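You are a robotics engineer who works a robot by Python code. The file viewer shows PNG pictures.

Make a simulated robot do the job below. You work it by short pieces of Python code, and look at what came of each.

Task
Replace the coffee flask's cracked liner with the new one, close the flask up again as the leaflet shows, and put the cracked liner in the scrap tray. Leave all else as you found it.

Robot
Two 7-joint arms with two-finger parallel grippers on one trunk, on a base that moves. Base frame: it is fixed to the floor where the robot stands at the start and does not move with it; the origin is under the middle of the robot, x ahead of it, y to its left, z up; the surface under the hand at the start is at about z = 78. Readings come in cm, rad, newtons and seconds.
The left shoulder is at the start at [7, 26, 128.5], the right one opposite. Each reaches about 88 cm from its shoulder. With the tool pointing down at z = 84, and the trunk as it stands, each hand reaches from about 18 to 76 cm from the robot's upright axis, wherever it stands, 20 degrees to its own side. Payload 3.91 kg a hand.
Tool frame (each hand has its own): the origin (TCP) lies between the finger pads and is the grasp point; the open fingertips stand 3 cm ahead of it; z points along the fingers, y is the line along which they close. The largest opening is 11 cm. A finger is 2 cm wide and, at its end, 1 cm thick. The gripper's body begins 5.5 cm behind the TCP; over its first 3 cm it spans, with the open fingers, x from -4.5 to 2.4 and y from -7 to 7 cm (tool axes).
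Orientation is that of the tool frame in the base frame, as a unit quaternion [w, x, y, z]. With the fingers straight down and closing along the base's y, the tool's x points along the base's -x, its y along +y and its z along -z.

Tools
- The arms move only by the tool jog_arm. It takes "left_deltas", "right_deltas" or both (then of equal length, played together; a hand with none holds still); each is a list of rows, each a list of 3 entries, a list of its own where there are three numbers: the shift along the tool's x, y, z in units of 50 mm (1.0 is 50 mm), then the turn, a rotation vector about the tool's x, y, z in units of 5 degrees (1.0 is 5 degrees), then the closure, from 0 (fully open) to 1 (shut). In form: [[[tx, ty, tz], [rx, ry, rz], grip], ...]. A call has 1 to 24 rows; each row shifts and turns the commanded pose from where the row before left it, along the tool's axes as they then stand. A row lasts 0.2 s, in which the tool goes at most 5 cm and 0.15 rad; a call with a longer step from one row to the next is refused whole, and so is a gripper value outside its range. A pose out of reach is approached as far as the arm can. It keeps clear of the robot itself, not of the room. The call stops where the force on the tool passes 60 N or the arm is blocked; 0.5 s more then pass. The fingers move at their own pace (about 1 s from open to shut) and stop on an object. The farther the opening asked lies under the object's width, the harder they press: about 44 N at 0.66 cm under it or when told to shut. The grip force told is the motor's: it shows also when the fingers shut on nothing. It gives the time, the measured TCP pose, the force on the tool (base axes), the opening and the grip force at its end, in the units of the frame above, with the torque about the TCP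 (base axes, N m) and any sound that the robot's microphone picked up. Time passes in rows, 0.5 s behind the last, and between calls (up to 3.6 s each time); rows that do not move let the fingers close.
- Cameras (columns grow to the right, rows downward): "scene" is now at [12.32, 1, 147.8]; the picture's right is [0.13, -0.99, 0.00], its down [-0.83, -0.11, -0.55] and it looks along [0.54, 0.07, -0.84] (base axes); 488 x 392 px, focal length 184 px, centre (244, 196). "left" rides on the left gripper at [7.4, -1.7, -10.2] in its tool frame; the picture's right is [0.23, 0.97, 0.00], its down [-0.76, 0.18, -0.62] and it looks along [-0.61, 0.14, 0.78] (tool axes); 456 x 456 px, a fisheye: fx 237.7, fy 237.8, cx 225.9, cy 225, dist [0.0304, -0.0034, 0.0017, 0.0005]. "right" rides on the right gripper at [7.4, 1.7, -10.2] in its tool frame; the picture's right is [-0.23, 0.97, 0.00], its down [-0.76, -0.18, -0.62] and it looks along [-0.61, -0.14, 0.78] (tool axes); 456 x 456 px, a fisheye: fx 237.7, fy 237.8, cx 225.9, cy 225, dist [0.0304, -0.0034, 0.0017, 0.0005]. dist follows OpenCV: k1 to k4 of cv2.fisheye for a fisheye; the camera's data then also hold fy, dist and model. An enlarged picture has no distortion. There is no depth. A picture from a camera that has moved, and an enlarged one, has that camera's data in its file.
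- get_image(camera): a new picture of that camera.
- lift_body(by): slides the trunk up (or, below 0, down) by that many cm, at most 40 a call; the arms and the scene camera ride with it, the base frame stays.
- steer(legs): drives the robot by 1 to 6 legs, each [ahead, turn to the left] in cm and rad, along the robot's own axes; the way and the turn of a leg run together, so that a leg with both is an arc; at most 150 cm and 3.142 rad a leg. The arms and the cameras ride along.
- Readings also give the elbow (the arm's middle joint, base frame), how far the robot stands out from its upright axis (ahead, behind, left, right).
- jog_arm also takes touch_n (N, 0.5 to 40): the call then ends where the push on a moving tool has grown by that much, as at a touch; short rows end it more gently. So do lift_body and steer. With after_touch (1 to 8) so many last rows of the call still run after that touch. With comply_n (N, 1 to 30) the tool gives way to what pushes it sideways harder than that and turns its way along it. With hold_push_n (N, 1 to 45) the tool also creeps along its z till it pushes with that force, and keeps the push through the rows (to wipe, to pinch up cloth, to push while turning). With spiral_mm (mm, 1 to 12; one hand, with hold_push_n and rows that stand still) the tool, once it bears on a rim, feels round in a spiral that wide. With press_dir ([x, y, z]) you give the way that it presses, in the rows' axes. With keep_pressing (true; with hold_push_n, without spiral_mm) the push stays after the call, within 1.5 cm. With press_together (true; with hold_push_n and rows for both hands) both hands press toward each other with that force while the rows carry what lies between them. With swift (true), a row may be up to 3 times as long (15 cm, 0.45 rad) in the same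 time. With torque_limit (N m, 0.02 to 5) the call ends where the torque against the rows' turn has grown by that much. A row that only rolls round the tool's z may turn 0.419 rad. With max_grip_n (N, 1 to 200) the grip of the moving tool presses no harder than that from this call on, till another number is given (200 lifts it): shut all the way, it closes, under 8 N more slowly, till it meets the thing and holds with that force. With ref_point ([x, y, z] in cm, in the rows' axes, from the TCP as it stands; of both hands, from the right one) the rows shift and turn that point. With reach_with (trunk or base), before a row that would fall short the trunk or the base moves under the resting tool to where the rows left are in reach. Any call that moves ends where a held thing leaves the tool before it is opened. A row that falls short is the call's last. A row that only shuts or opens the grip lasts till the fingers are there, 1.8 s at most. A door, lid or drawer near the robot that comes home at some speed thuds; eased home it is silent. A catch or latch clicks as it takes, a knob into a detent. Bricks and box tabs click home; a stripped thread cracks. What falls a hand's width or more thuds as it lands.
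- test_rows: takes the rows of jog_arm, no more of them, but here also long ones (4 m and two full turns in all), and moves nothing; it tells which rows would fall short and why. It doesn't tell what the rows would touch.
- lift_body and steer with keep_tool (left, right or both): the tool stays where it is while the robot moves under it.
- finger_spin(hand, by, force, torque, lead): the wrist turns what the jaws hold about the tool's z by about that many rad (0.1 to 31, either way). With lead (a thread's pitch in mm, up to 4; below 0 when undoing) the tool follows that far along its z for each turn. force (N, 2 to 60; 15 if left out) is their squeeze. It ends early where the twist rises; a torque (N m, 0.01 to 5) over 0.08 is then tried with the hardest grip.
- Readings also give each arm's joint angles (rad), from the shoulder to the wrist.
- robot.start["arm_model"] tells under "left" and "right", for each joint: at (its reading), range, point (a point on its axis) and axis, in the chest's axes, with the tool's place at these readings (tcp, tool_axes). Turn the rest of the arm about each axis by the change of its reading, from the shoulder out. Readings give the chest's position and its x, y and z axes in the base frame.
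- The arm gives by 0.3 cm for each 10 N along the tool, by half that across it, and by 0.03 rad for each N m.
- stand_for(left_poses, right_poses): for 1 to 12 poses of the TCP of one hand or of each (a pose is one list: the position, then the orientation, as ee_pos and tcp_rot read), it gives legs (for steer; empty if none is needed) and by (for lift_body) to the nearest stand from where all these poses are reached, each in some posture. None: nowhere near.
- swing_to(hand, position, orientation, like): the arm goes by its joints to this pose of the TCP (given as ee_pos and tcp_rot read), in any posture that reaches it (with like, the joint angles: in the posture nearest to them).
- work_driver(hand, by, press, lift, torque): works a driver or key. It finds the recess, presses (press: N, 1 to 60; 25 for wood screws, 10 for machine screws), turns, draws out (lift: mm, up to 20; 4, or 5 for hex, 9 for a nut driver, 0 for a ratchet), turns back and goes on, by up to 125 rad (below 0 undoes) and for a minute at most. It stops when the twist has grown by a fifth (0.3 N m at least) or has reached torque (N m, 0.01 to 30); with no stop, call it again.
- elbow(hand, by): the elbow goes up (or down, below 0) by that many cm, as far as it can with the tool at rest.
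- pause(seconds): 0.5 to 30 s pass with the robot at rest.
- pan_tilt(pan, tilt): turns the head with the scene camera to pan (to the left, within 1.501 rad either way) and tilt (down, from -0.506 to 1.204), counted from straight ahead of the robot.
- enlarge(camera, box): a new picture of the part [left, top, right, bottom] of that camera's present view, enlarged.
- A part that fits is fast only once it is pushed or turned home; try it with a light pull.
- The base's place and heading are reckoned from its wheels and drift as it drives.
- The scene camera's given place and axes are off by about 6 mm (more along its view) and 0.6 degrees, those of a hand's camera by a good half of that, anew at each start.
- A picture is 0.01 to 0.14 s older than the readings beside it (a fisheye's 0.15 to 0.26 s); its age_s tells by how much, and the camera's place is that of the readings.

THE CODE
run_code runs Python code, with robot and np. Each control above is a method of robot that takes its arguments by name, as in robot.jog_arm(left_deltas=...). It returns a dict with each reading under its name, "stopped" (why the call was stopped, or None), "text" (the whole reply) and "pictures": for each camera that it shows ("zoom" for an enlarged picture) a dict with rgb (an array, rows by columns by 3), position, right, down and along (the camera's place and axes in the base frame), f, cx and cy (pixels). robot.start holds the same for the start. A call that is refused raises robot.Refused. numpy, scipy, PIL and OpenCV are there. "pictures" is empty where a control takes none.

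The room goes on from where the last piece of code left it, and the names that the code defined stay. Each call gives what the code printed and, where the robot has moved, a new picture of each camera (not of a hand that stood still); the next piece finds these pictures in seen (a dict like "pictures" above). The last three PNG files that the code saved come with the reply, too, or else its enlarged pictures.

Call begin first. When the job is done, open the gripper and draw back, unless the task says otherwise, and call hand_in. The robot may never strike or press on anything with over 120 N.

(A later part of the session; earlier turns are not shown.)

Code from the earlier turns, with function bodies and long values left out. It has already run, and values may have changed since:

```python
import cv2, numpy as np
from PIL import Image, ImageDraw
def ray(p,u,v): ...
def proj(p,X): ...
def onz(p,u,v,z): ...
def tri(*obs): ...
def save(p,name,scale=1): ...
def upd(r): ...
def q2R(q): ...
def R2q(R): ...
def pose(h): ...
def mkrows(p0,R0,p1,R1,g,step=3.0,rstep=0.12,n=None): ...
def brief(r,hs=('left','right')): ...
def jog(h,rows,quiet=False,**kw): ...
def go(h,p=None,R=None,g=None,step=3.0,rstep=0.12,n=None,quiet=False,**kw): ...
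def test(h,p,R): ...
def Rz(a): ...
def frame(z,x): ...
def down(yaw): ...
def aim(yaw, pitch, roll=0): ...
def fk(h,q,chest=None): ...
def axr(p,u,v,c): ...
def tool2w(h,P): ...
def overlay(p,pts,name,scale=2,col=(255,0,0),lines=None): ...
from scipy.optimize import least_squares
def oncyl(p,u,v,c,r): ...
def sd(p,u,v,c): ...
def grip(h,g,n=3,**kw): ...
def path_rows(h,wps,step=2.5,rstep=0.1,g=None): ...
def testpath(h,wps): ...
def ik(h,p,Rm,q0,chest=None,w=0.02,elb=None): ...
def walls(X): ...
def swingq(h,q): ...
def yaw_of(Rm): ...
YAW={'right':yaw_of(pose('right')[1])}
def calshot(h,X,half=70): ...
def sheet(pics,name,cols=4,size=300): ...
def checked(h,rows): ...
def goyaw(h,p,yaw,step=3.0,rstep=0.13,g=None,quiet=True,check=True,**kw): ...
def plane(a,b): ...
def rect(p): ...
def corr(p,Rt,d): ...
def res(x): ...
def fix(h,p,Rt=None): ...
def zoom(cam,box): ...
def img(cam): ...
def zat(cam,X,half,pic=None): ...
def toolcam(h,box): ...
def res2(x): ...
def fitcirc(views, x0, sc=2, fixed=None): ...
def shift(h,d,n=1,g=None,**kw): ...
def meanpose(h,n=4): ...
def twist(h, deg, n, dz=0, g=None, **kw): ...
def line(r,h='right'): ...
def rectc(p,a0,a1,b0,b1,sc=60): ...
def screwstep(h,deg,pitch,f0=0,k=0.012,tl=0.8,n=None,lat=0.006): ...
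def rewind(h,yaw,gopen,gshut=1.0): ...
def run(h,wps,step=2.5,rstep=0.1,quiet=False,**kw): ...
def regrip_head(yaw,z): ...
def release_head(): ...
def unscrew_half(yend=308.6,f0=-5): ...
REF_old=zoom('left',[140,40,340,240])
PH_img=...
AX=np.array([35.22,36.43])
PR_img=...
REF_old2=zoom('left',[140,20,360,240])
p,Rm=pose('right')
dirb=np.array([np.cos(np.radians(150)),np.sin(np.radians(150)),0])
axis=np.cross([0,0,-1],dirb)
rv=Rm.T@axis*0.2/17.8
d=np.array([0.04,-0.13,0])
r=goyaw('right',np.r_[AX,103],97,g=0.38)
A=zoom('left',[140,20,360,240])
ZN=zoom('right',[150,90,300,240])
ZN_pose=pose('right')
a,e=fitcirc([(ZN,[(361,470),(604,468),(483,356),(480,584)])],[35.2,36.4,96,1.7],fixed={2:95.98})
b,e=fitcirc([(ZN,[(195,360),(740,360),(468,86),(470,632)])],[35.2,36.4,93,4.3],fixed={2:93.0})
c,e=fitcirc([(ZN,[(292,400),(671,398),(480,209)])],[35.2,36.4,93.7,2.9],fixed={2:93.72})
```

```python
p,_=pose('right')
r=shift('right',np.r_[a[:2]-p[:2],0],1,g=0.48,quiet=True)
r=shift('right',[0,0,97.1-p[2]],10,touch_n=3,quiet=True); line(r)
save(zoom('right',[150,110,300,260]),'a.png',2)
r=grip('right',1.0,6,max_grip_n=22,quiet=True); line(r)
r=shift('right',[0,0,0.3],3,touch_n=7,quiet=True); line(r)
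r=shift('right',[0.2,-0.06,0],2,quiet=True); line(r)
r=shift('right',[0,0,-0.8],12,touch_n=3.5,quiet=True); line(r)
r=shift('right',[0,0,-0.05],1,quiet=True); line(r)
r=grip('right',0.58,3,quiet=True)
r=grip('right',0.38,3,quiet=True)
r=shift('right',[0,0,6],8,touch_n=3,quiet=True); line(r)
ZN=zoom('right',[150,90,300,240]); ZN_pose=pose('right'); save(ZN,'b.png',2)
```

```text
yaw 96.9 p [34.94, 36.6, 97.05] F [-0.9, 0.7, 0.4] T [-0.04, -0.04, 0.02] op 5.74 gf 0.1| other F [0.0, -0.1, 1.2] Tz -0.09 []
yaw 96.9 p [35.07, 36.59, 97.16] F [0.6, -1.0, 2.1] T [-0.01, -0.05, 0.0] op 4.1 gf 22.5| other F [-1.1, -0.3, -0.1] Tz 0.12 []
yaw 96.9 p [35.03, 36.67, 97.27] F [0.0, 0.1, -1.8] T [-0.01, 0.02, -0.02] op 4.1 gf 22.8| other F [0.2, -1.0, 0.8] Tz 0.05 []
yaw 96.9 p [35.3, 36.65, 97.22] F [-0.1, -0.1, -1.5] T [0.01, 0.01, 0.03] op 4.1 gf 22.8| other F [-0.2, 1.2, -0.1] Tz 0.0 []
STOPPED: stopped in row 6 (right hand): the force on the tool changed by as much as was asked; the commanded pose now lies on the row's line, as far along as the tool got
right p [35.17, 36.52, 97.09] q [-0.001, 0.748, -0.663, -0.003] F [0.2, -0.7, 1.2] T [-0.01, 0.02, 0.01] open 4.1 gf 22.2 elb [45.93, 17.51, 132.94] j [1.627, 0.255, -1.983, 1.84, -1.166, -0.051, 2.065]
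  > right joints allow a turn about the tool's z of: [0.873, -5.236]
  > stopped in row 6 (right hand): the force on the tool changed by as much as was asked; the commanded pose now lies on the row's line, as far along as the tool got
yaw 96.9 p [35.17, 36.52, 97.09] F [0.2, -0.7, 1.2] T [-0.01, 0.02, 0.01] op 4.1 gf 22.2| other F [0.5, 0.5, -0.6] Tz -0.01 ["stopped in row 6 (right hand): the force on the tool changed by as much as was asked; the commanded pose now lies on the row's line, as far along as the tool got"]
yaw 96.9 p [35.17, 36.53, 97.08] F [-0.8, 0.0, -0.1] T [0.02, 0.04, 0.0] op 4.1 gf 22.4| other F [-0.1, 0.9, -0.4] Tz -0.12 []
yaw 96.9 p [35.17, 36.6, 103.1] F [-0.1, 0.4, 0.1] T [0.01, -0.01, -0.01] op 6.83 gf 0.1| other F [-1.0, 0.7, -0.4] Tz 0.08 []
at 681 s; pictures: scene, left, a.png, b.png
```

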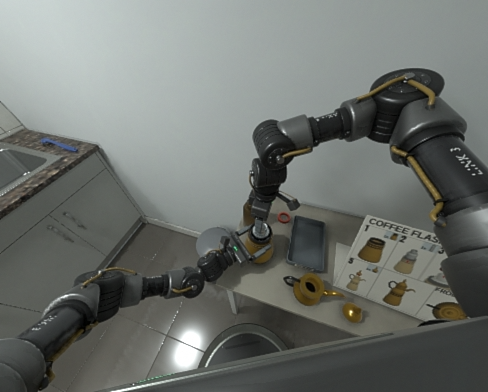

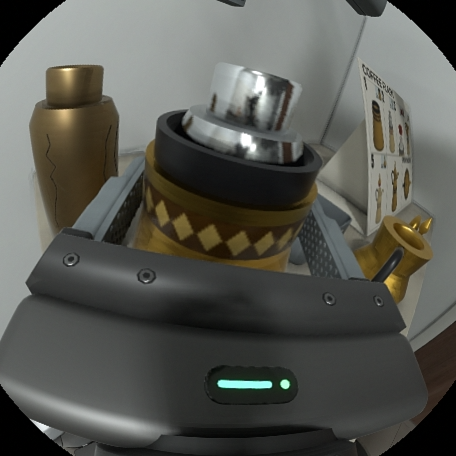

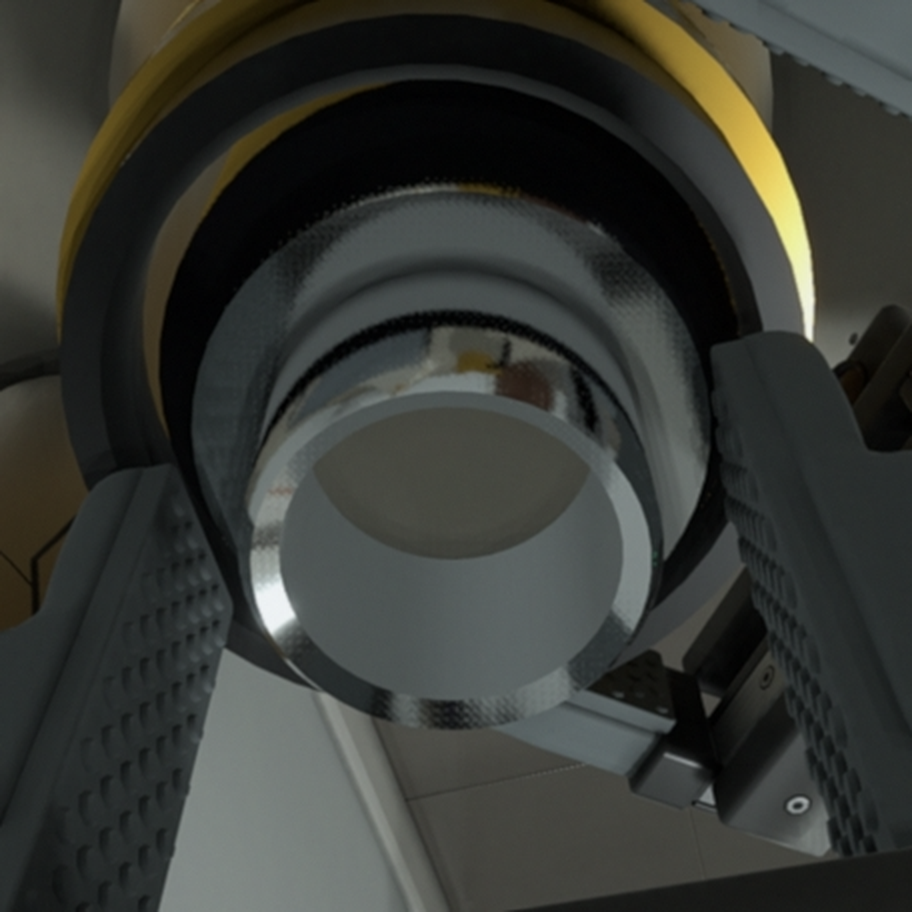

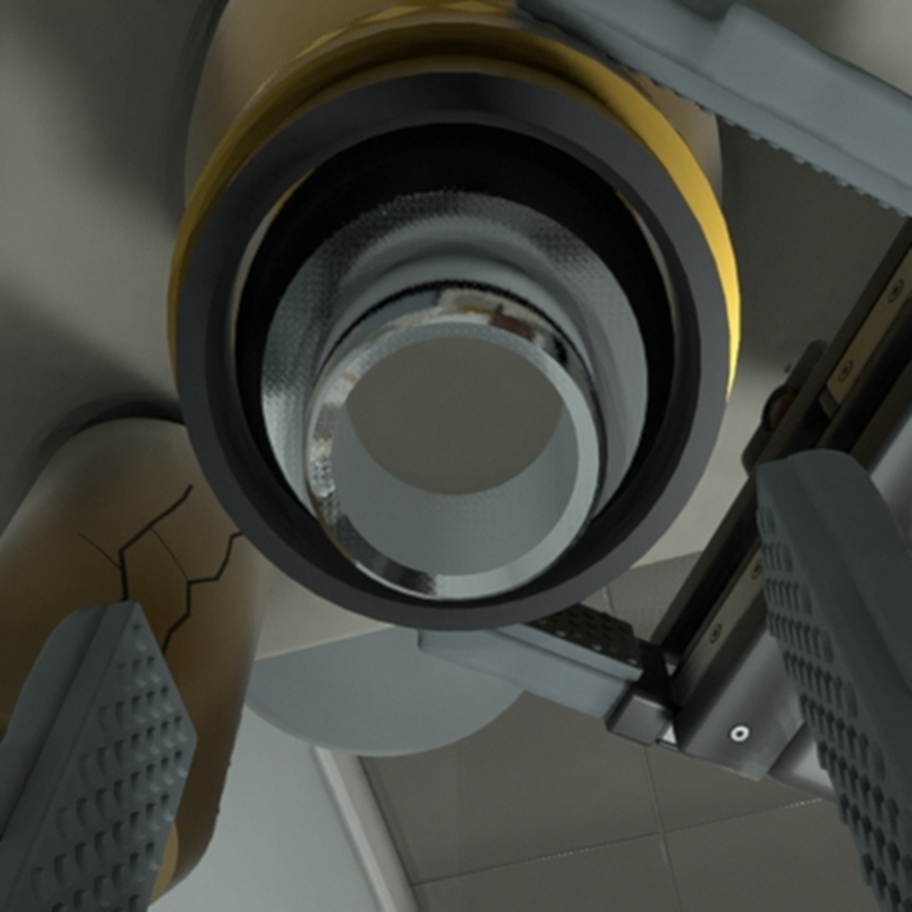

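```python
a,e=fitcirc([(ZN,[(331,455),(580,455),(456,336),(455,576)])],[35.2,36.4,96,1.7],fixed={2:95.98}); print('mouth',a,e)
b,e=fitcirc([(ZN,[(175,350),(731,350),(452,72),(455,631)])],[35.2,36.4,93,4.3],fixed={2:93.0}); print('neck outer',b,e)
NLm=a[:2].copy()
r=run('right',[([46,31.5,103],down(97)),([55,31.9,100],down(97))],step=2,quiet=True)
r=run('right',[([55,31.9,84],down(97))],step=1.5,touch_n=3,quiet=True)
r=run('right',[([55,31.9,81.45],down(97))],step=0.5,touch_n=3)
A=zoom('right',[150,110,300,260])
Image.fromarray(np.hstack([np.asarray(PR_img['rgb']),np.asarray(A['rgb'])]).astype(np.uint8)).resize((1824,912),Image.LANCZOS).save('a.png')
```

```text
mouth [35.157 36.527 95.98   1.723] [-0. -0.  0.  0.]
neck outer [35.195 36.555 93.     4.328] [ 0.  0. -0. -0.]
right p [55.01, 31.92, 81.51] q [-0.001, 0.749, -0.662, 0.0] F [0.9, -0.6, 0.3] T [-0.03, -0.02, 0.01] open 6.83 gf 0.0 elb [44.89, 15.37, 122.05] j [1.316, 0.293, -2.142, 0.925, -0.902, 0.157, 1.262]
  > right joints allow a turn about the tool's z of: [6.283, -4.538]
at 691 s; pictures: scene, right, a.png
```

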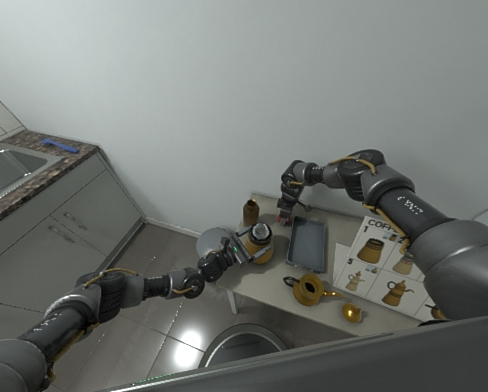

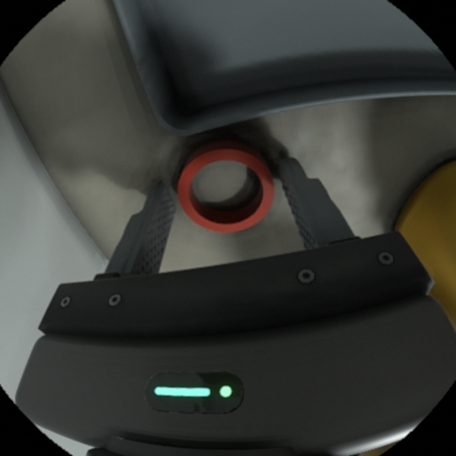

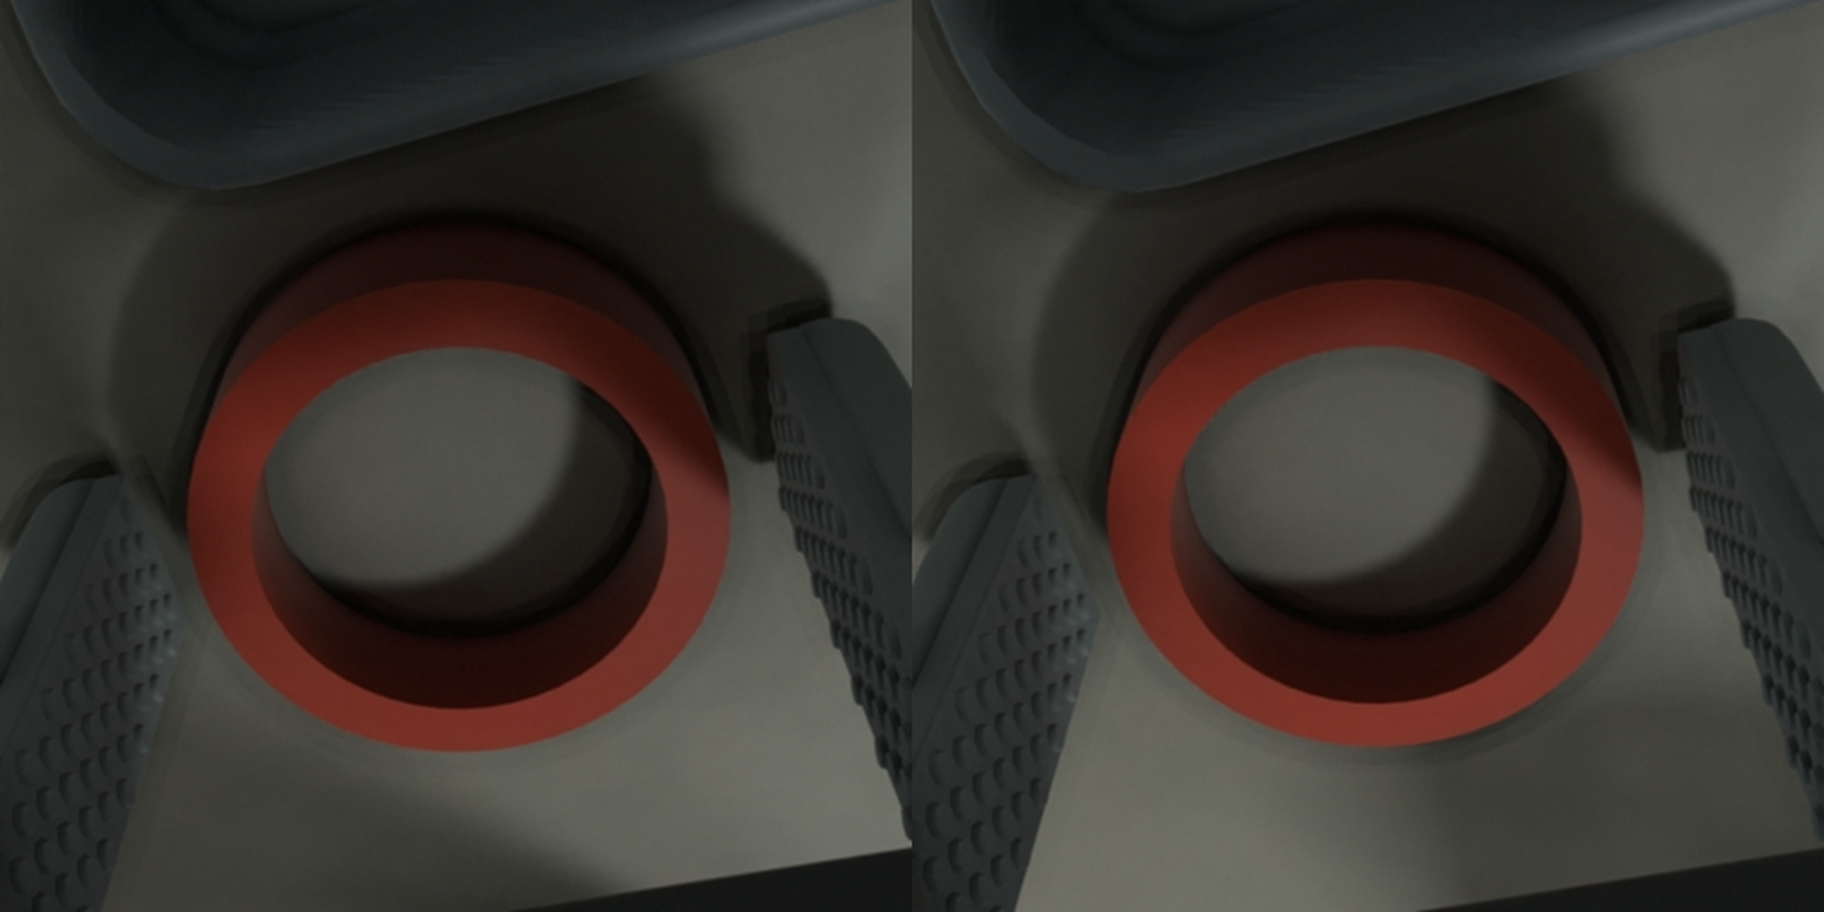

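```python
r=grip('right',1.0,6,max_grip_n=18,quiet=True); line(r)
r=shift('right',[0,0,3],4,touch_n=5,quiet=True); line(r)
r=run('right',[([55,31.9,101],down(97)),([45,32,103],down(97)),([35.25,36.45,103],down(97))],step=2,quiet=True)
r=run('right',[([35.25,36.45,100.1],down(97))],step=0.6,touch_n=3)
Za=zoom('right',[150,110,300,260]); save(Za,'a.png',2)
Zb=zoom('left',[170,0,350,180]); save(Zb,'b.png',2)
```

```text
yaw 97.1 p [54.98, 31.92, 81.55] F [0.6, -0.3, 0.8] T [0.0, 0.0, 0.03] op 5.45 gf 16.1| other F [-0.8, -0.1, 0.7] Tz -0.08 []
yaw 97.1 p [55.22, 31.97, 84.38] F [0.6, -0.6, 0.3] T [0.01, -0.01, -0.01] op 5.45 gf 15.8| other F [-0.6, 0.9, 0.7] Tz 0.01 []
right p [35.34, 36.49, 100.28] q [0.003, 0.749, -0.662, 0.001] F [1.0, -0.1, 0.0] T [0.03, 0.0, -0.02] open 5.45 gf 16.4 elb [45.55, 17.41, 136.0] j [1.719, 0.255, -1.986, 1.883, -1.171, 0.028, 2.105]
  > right joints allow a turn about the tool's z of: [0.873, -5.236]
at 702 s; pictures: scene, right, a.png, b.png
```

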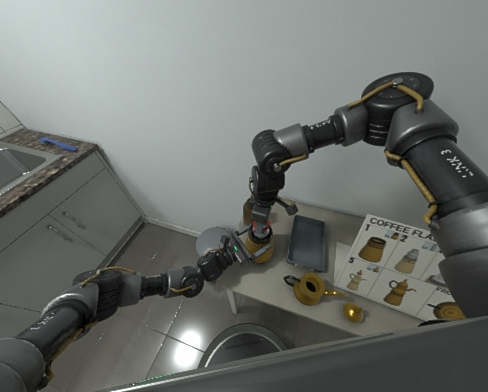

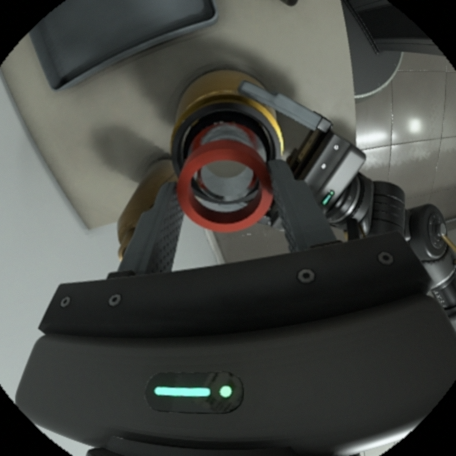

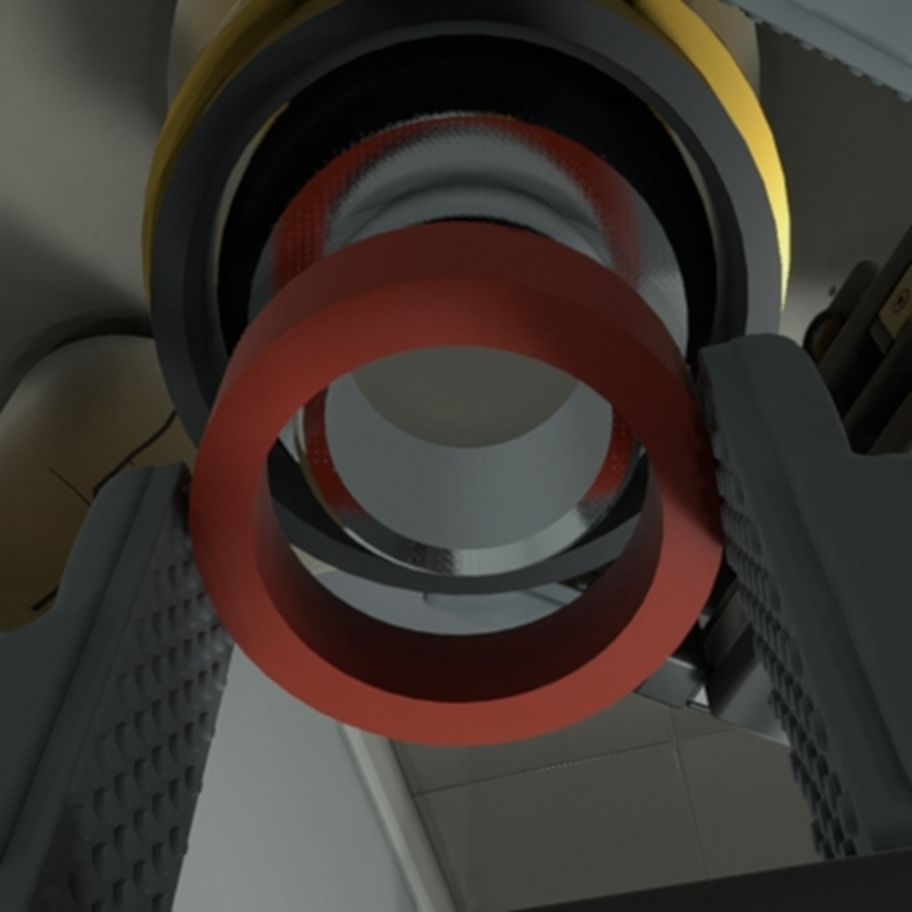

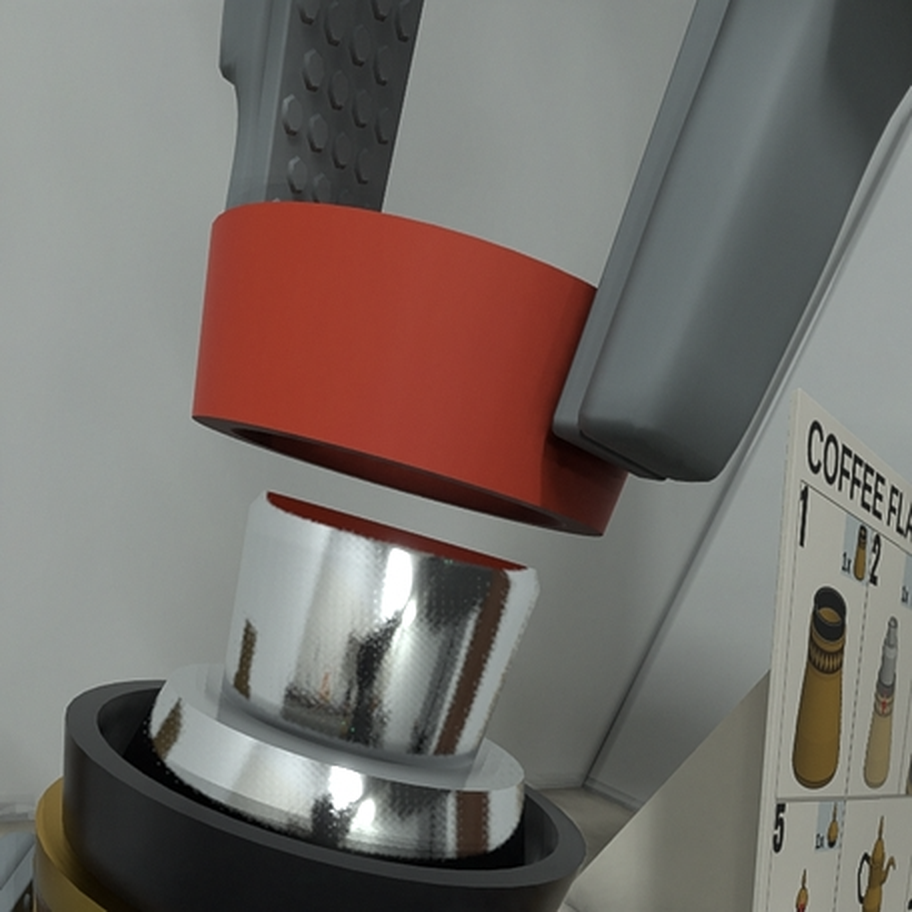

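```python
p,Rm=pose('right')
a,e=fitcirc([(Za,[(255,523),(663,523),(459,345),(459,703)])],[35.2,36.4,98,2.2],fixed={2:p[2]-1.93}); print('ring in',a,e,Rm.T@(a[:3]-p))
b,e=fitcirc([(Za,[(326,420),(613,415),(470,549),(370,516),(580,500)])],[35.2,36.4,96,1.7],fixed={2:95.98}); print('mouth',b,e,Rm.T@(b[:3]-p))
print('need',b[:2]-a[:2])
def silc(p,l,r,rad):
    s=least_squares(lambda c:[sd(p,l[0]/2,l[1]/2,c)+rad*np.sign(-sd(p,l[0]/2,l[1]/2,AX)),sd(p,r[0]/2,r[1]/2,c)+rad*np.sign(-sd(p,r[0]/2,r[1]/2,AX))],AX); return s.x
c1=silc(Zb,(193,415),(603,534),2.81); c2=silc(Zb,(251,508),(539,592),2.07); print(c1,c2,c2-c1, 'lateral', (c2-c1)@np.array([np.cos(np.radians(52.6)),np.sin(np.radians(52.6))]))
```

```text
ring in [35.339 36.519 98.35   2.117] [-0.01 -0.01  0.01  0.01] [-0.039 -0.009  1.93 ]
mouth [35.208 36.385 95.98   1.684] [-0.01  0.01 -0.01  0.02 -0.01] [0.064 0.13  4.301]
need [-0.131 -0.134]
[35.302 36.823] [35.015 36.786] [-0.288 -0.037] lateral -0.20388529615116535
at 702 s; pictures: none, as the robot has not moved
```

```python
r=shift('right',[-0.15,-0.125,-0.5],3,touch_n=3,quiet=True); line(r)
Za=zoom('right',[150,110,300,260]); save(Za,'a.png',2)
Zb=zoom('left',[170,0,350,180]); save(Zb,'b.png',2)
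```

```text
yaw 97.1 p [35.19, 36.24, 99.81] F [0.3, 0.3, 0.6] T [0.03, 0.01, -0.01] op 5.45 gf 16.2| other F [0.4, -0.3, 0.6] Tz -0.15 []
at 703 s; pictures: scene, right, a.png, b.png
```

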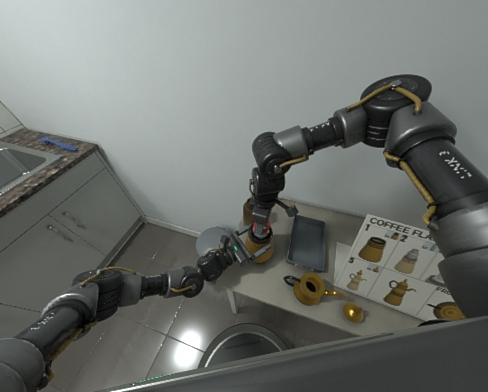

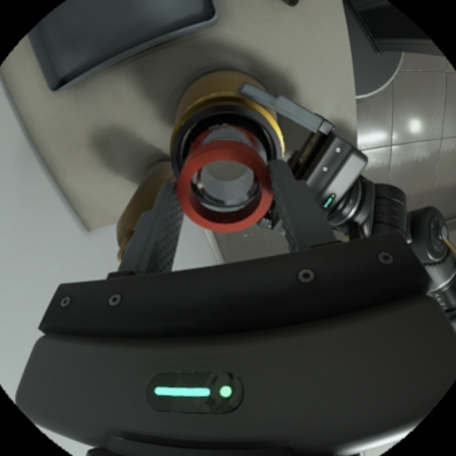

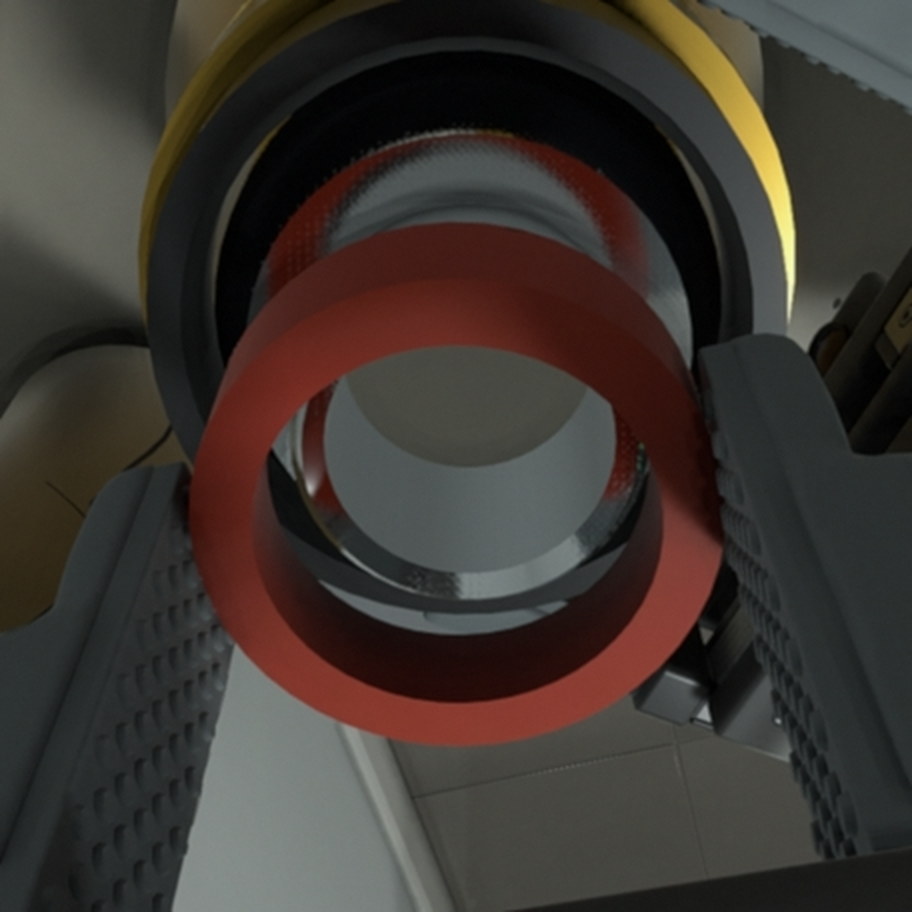

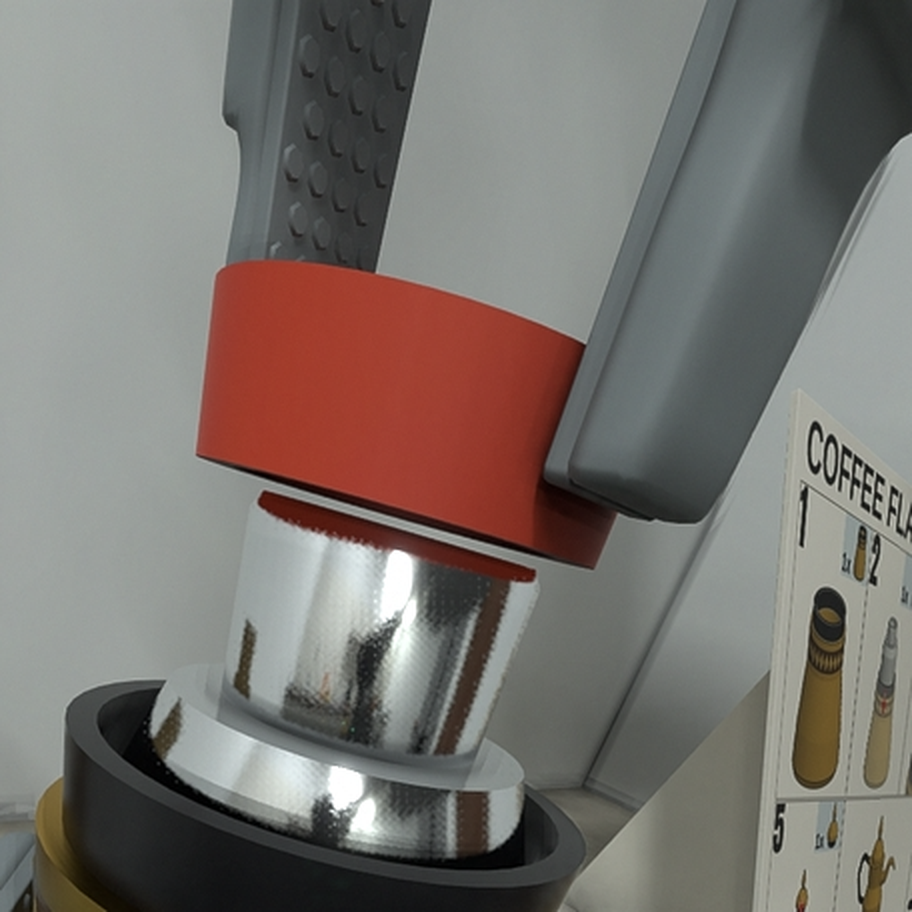

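```python
p,Rm=pose('right')
a,e=fitcirc([(Za,[(255,523),(663,523),(459,345),(459,703)])],[35.2,36.4,98,2.2],fixed={2:p[2]-1.93})
b,e=fitcirc([(Za,[(324,440),(617,440),(470,571)])],[35.2,36.4,96,1.7],fixed={2:p[2]-3.8}); print('mouth',b,e,Rm.T@(b[:3]-p))
print('need',b[:2]-a[:2])
c1=silc(Zb,(197,456),(595,569),2.81); c2=silc(Zb,(251,508),(539,592),2.07); print(c1,c2,c2-c1, 'lateral', (c2-c1)@np.array([np.cos(np.radians(52.6)),np.sin(np.radians(52.6))]))
```

```text
mouth [35.127 36.28  96.01   1.668] [-0. -0.  0.] [-0.069  0.046  3.8  ]
need [-0.144 -0.118]
[35.28  36.727] [35.004 36.805] [-0.277  0.078] lateral -0.10632357674085552
at 703 s; pictures: none, as the robot has not moved
```

```python
r=shift('right',[-0.14,-0.04,-0.12],2,touch_n=3,quiet=True); line(r)
Za=zoom('right',[150,110,300,260]); save(Za,'a.png',2)
Zb=zoom('left',[170,0,350,180]); save(Zb,'b.png',2)
```

```text
yaw 97.1 p [35.18, 36.21, 99.68] F [0.6, 0.4, -0.1] T [-0.01, -0.02, -0.01] op 5.45 gf 16.1| other F [1.0, -1.0, 1.3] Tz -0.21 []
at 703 s; pictures: scene, a.png, b.png
```

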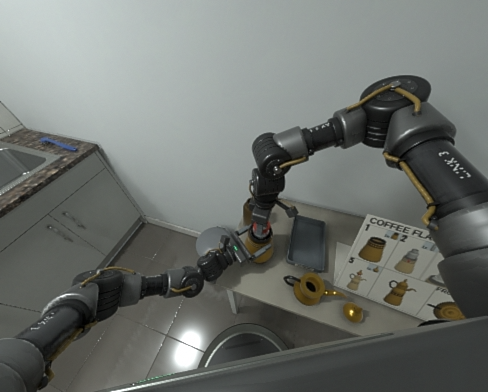

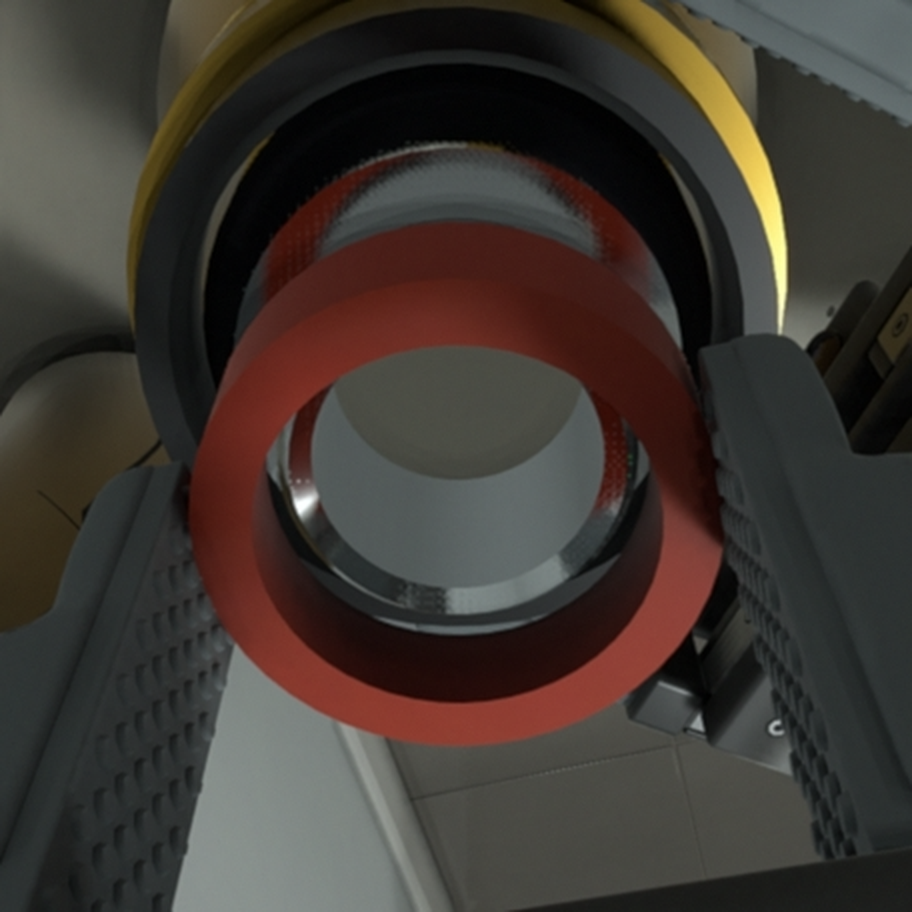

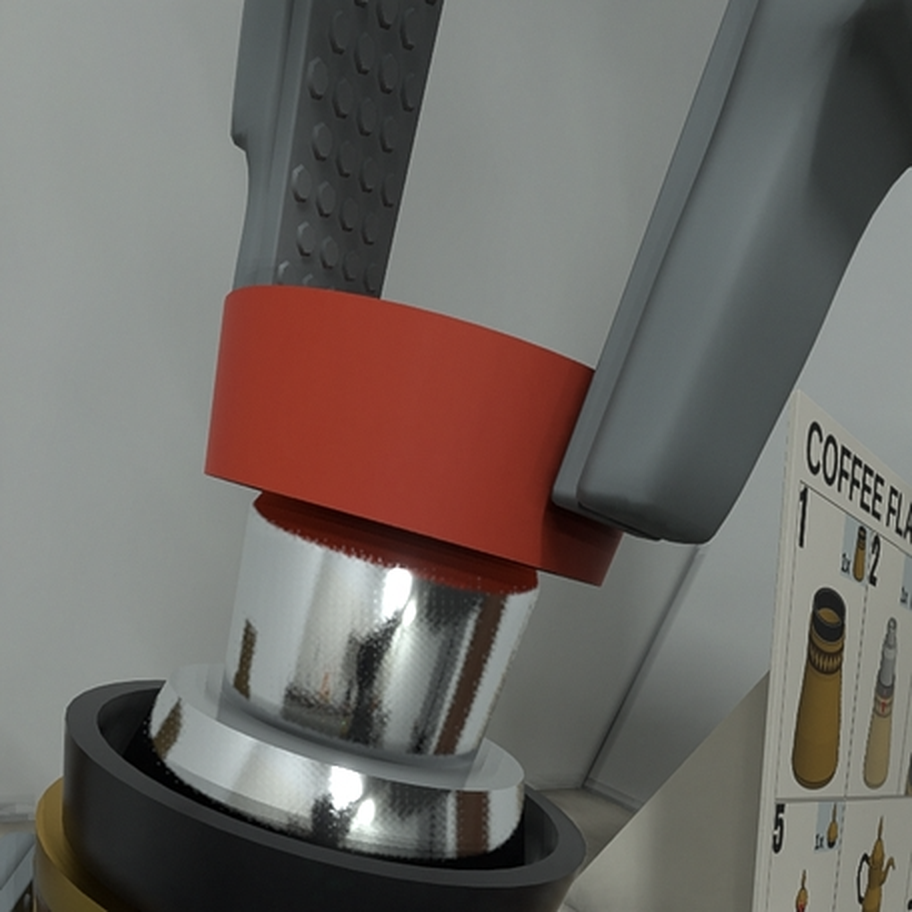

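```python
r=shift('right',[0,0,-1.2],12,touch_n=3,quiet=True); line(r)
if not r['stopped']:
    r=shift('right',[0,0,-1.8],20,touch_n=3,quiet=True); line(r)
Za=zoom('right',[150,110,300,260]); save(Za,'a.png',2)
Zb=zoom('left',[140,40,340,240]); save(Zb,'b.png',2)
```

```text
yaw 97.1 p [35.02, 36.19, 98.3] F [1.1, 0.2, -0.4] T [-0.01, -0.03, 0.0] op 5.45 gf 16.1| other F [-0.5, 0.4, -0.3] Tz -0.05 []
STOPPED: stopped in row 16 (right hand): the force on the tool changed by as much as was asked; the commanded pose now lies on the row's line, as far along as the tool got
right p [35.07, 36.18, 97.31] q [0.0, 0.749, -0.663, 0.002] F [0.7, -0.1, 0.5] T [0.01, -0.01, 0.03] open 5.45 gf 16.1 elb [45.76, 17.87, 133.74] j [1.669, 0.244, -2.023, 1.866, -1.134, -0.03, 2.094]
  > right joints allow a turn about the tool's z of: [0.873, -5.236]
  > stopped in row 16 (right hand): the force on the tool changed by as much as was asked; the commanded pose now lies on the row's line, as far along as the tool got
yaw 97.1 p [35.07, 36.18, 97.31] F [0.7, -0.1, 0.5] T [0.01, -0.01, 0.03] op 5.45 gf 16.1| other F [-1.1, 0.5, 0.0] Tz -0.09 ["stopped in row 16 (right hand): the force on the tool changed by as much as was asked; the commanded pose now lies on the row's line, as far along as the tool got"]
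at 710 s; pictures: scene, right, a.png, b.png
```

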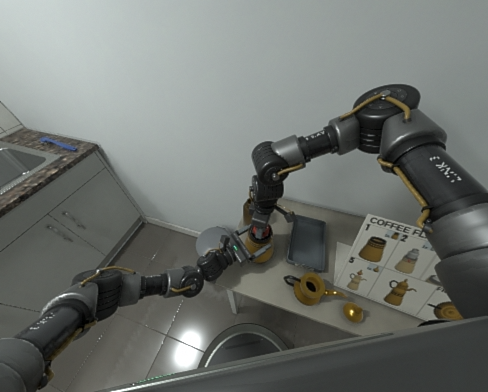

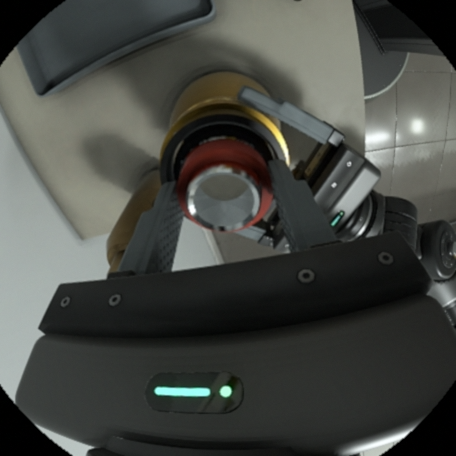

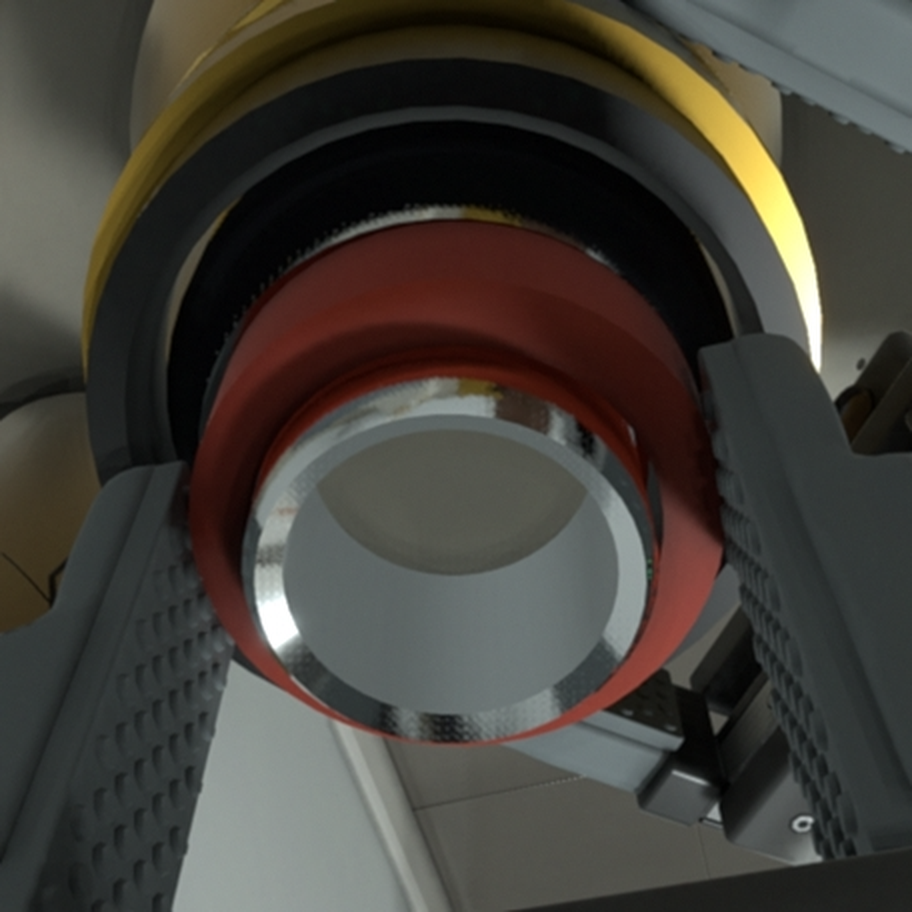

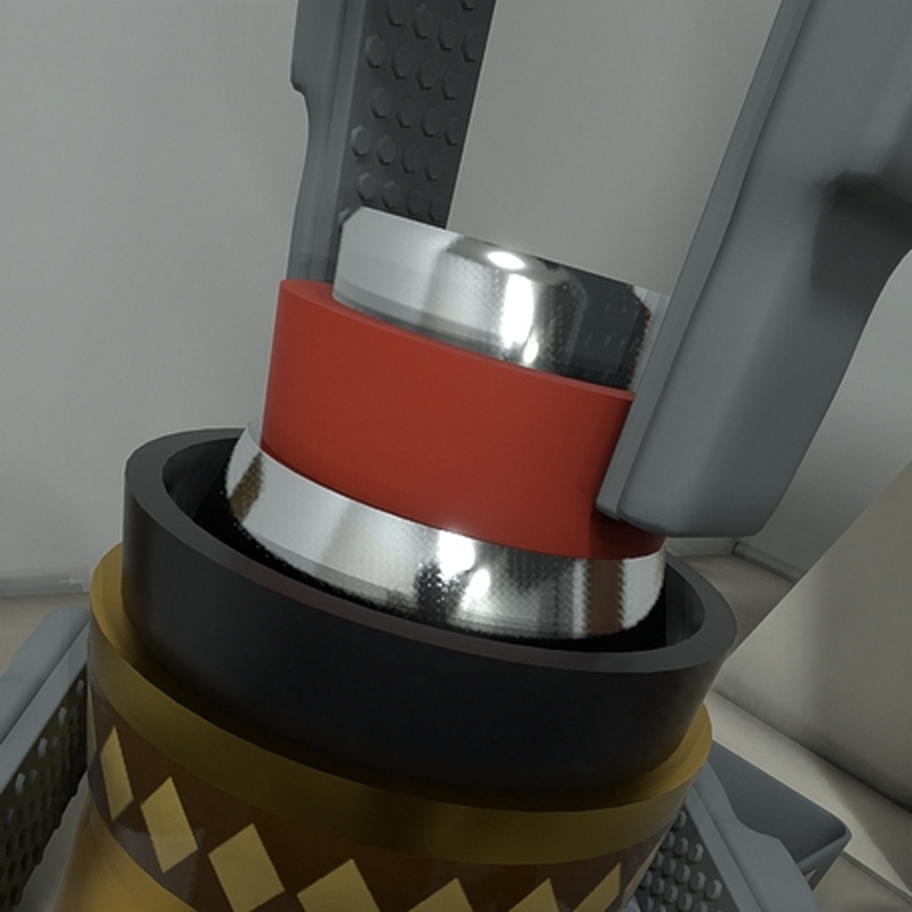

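```python
r=shift('right',[0.07,0.08,0.0],2,quiet=True); line(r)
r=grip('right',0.46,3,quiet=True)
r=grip('right',0.36,3,quiet=True)
r=shift('right',[0,0,6],8,touch_n=3,quiet=True); line(r)
A=zoom('left',[140,40,340,240])
Image.fromarray(np.hstack([np.asarray(REF_old['rgb']),np.asarray(A['rgb'])]).astype(np.uint8)).resize((1824,912),Image.LANCZOS).save('a.png')
ZN=zoom('right',[150,90,300,240]); save(ZN,'b.png',2)
```

```text
yaw 97.1 p [35.03, 36.24, 97.29] F [0.4, -0.5, -1.2] T [-0.01, 0.0, 0.0] op 5.45 gf 16.4| other F [-0.4, -0.1, 0.4] Tz -0.02 []
yaw 97.1 p [35.31, 36.38, 103.27] F [0.5, 0.6, -0.6] T [0.01, 0.04, 0.01] op 7.08 gf 0.1| other F [-0.3, -0.7, -0.1] Tz -0.05 []
at 716 s; pictures: scene, right, a.png, b.png
```

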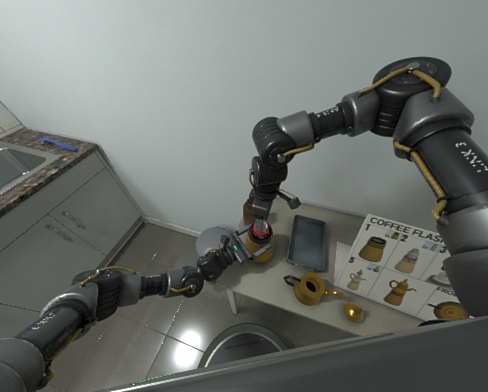

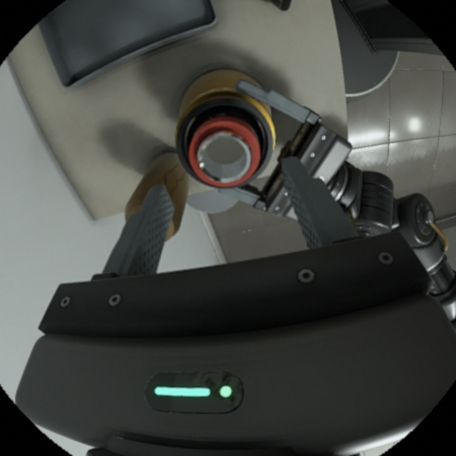

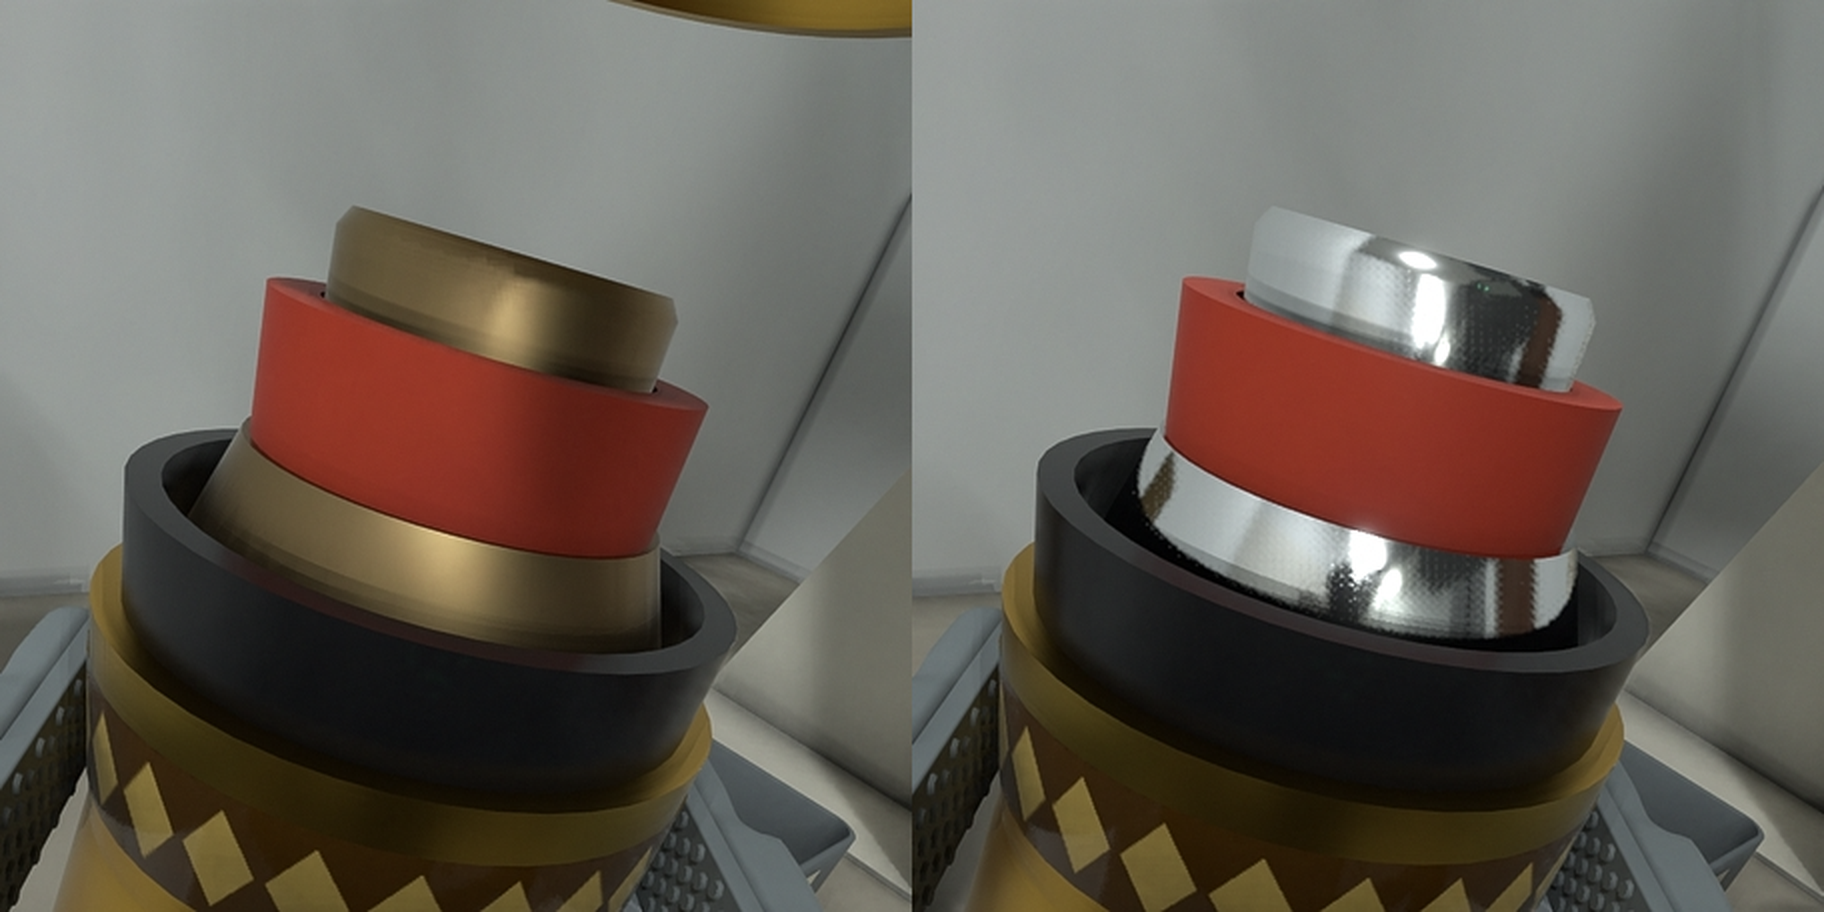

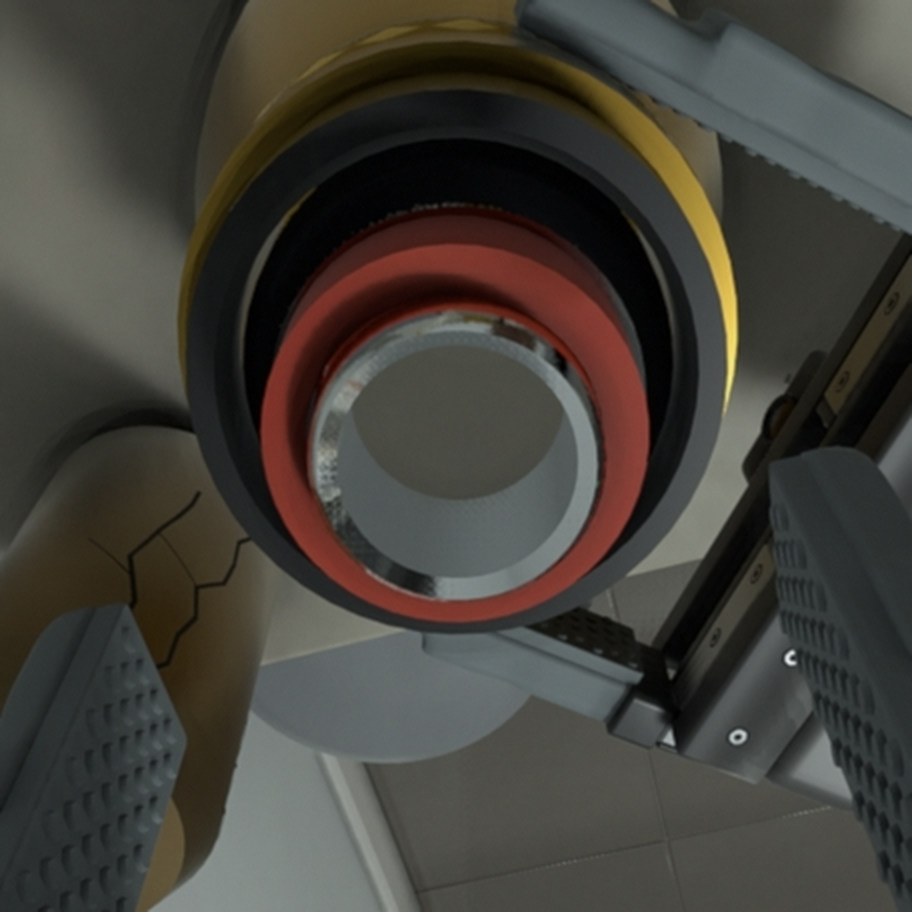

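```python
r=goyaw('right',(38,28,104),180,g=0.12)
r=goyaw('right',(40,20,102),262)
r=run('right',[([34,14.7,93],down(277)),([28.2,14.05,90.6],down(277))],step=1.5,touch_n=4,quiet=True)
YAW['right']=277
r=run('right',[([28.18,14.05,86.1],down(277))],step=0.7,touch_n=4)
A=img('right')
Image.fromarray(np.hstack([np.asarray(PH_img['rgb'])[0:300,100:350],np.asarray(A['rgb'])[0:300,100:350]]).astype(np.uint8)).resize((1500,900),Image.LANCZOS).save('a.png')
```

```text
right p [28.08, 13.83, 86.16] q [0.0, 0.663, 0.749, 0.0] F [0.0, -0.1, -0.9] T [0.0, 0.0, -0.01] open 9.68 gf 0.0 elb [47.97, 3.07, 121.09] j [1.292, 0.62, -2.176, 2.325, -1.121, -0.681, -1.019]
  > right joints allow a turn about the tool's z of: [4.014, -1.92]
at 731 s; pictures: scene, right, left, a.png
```

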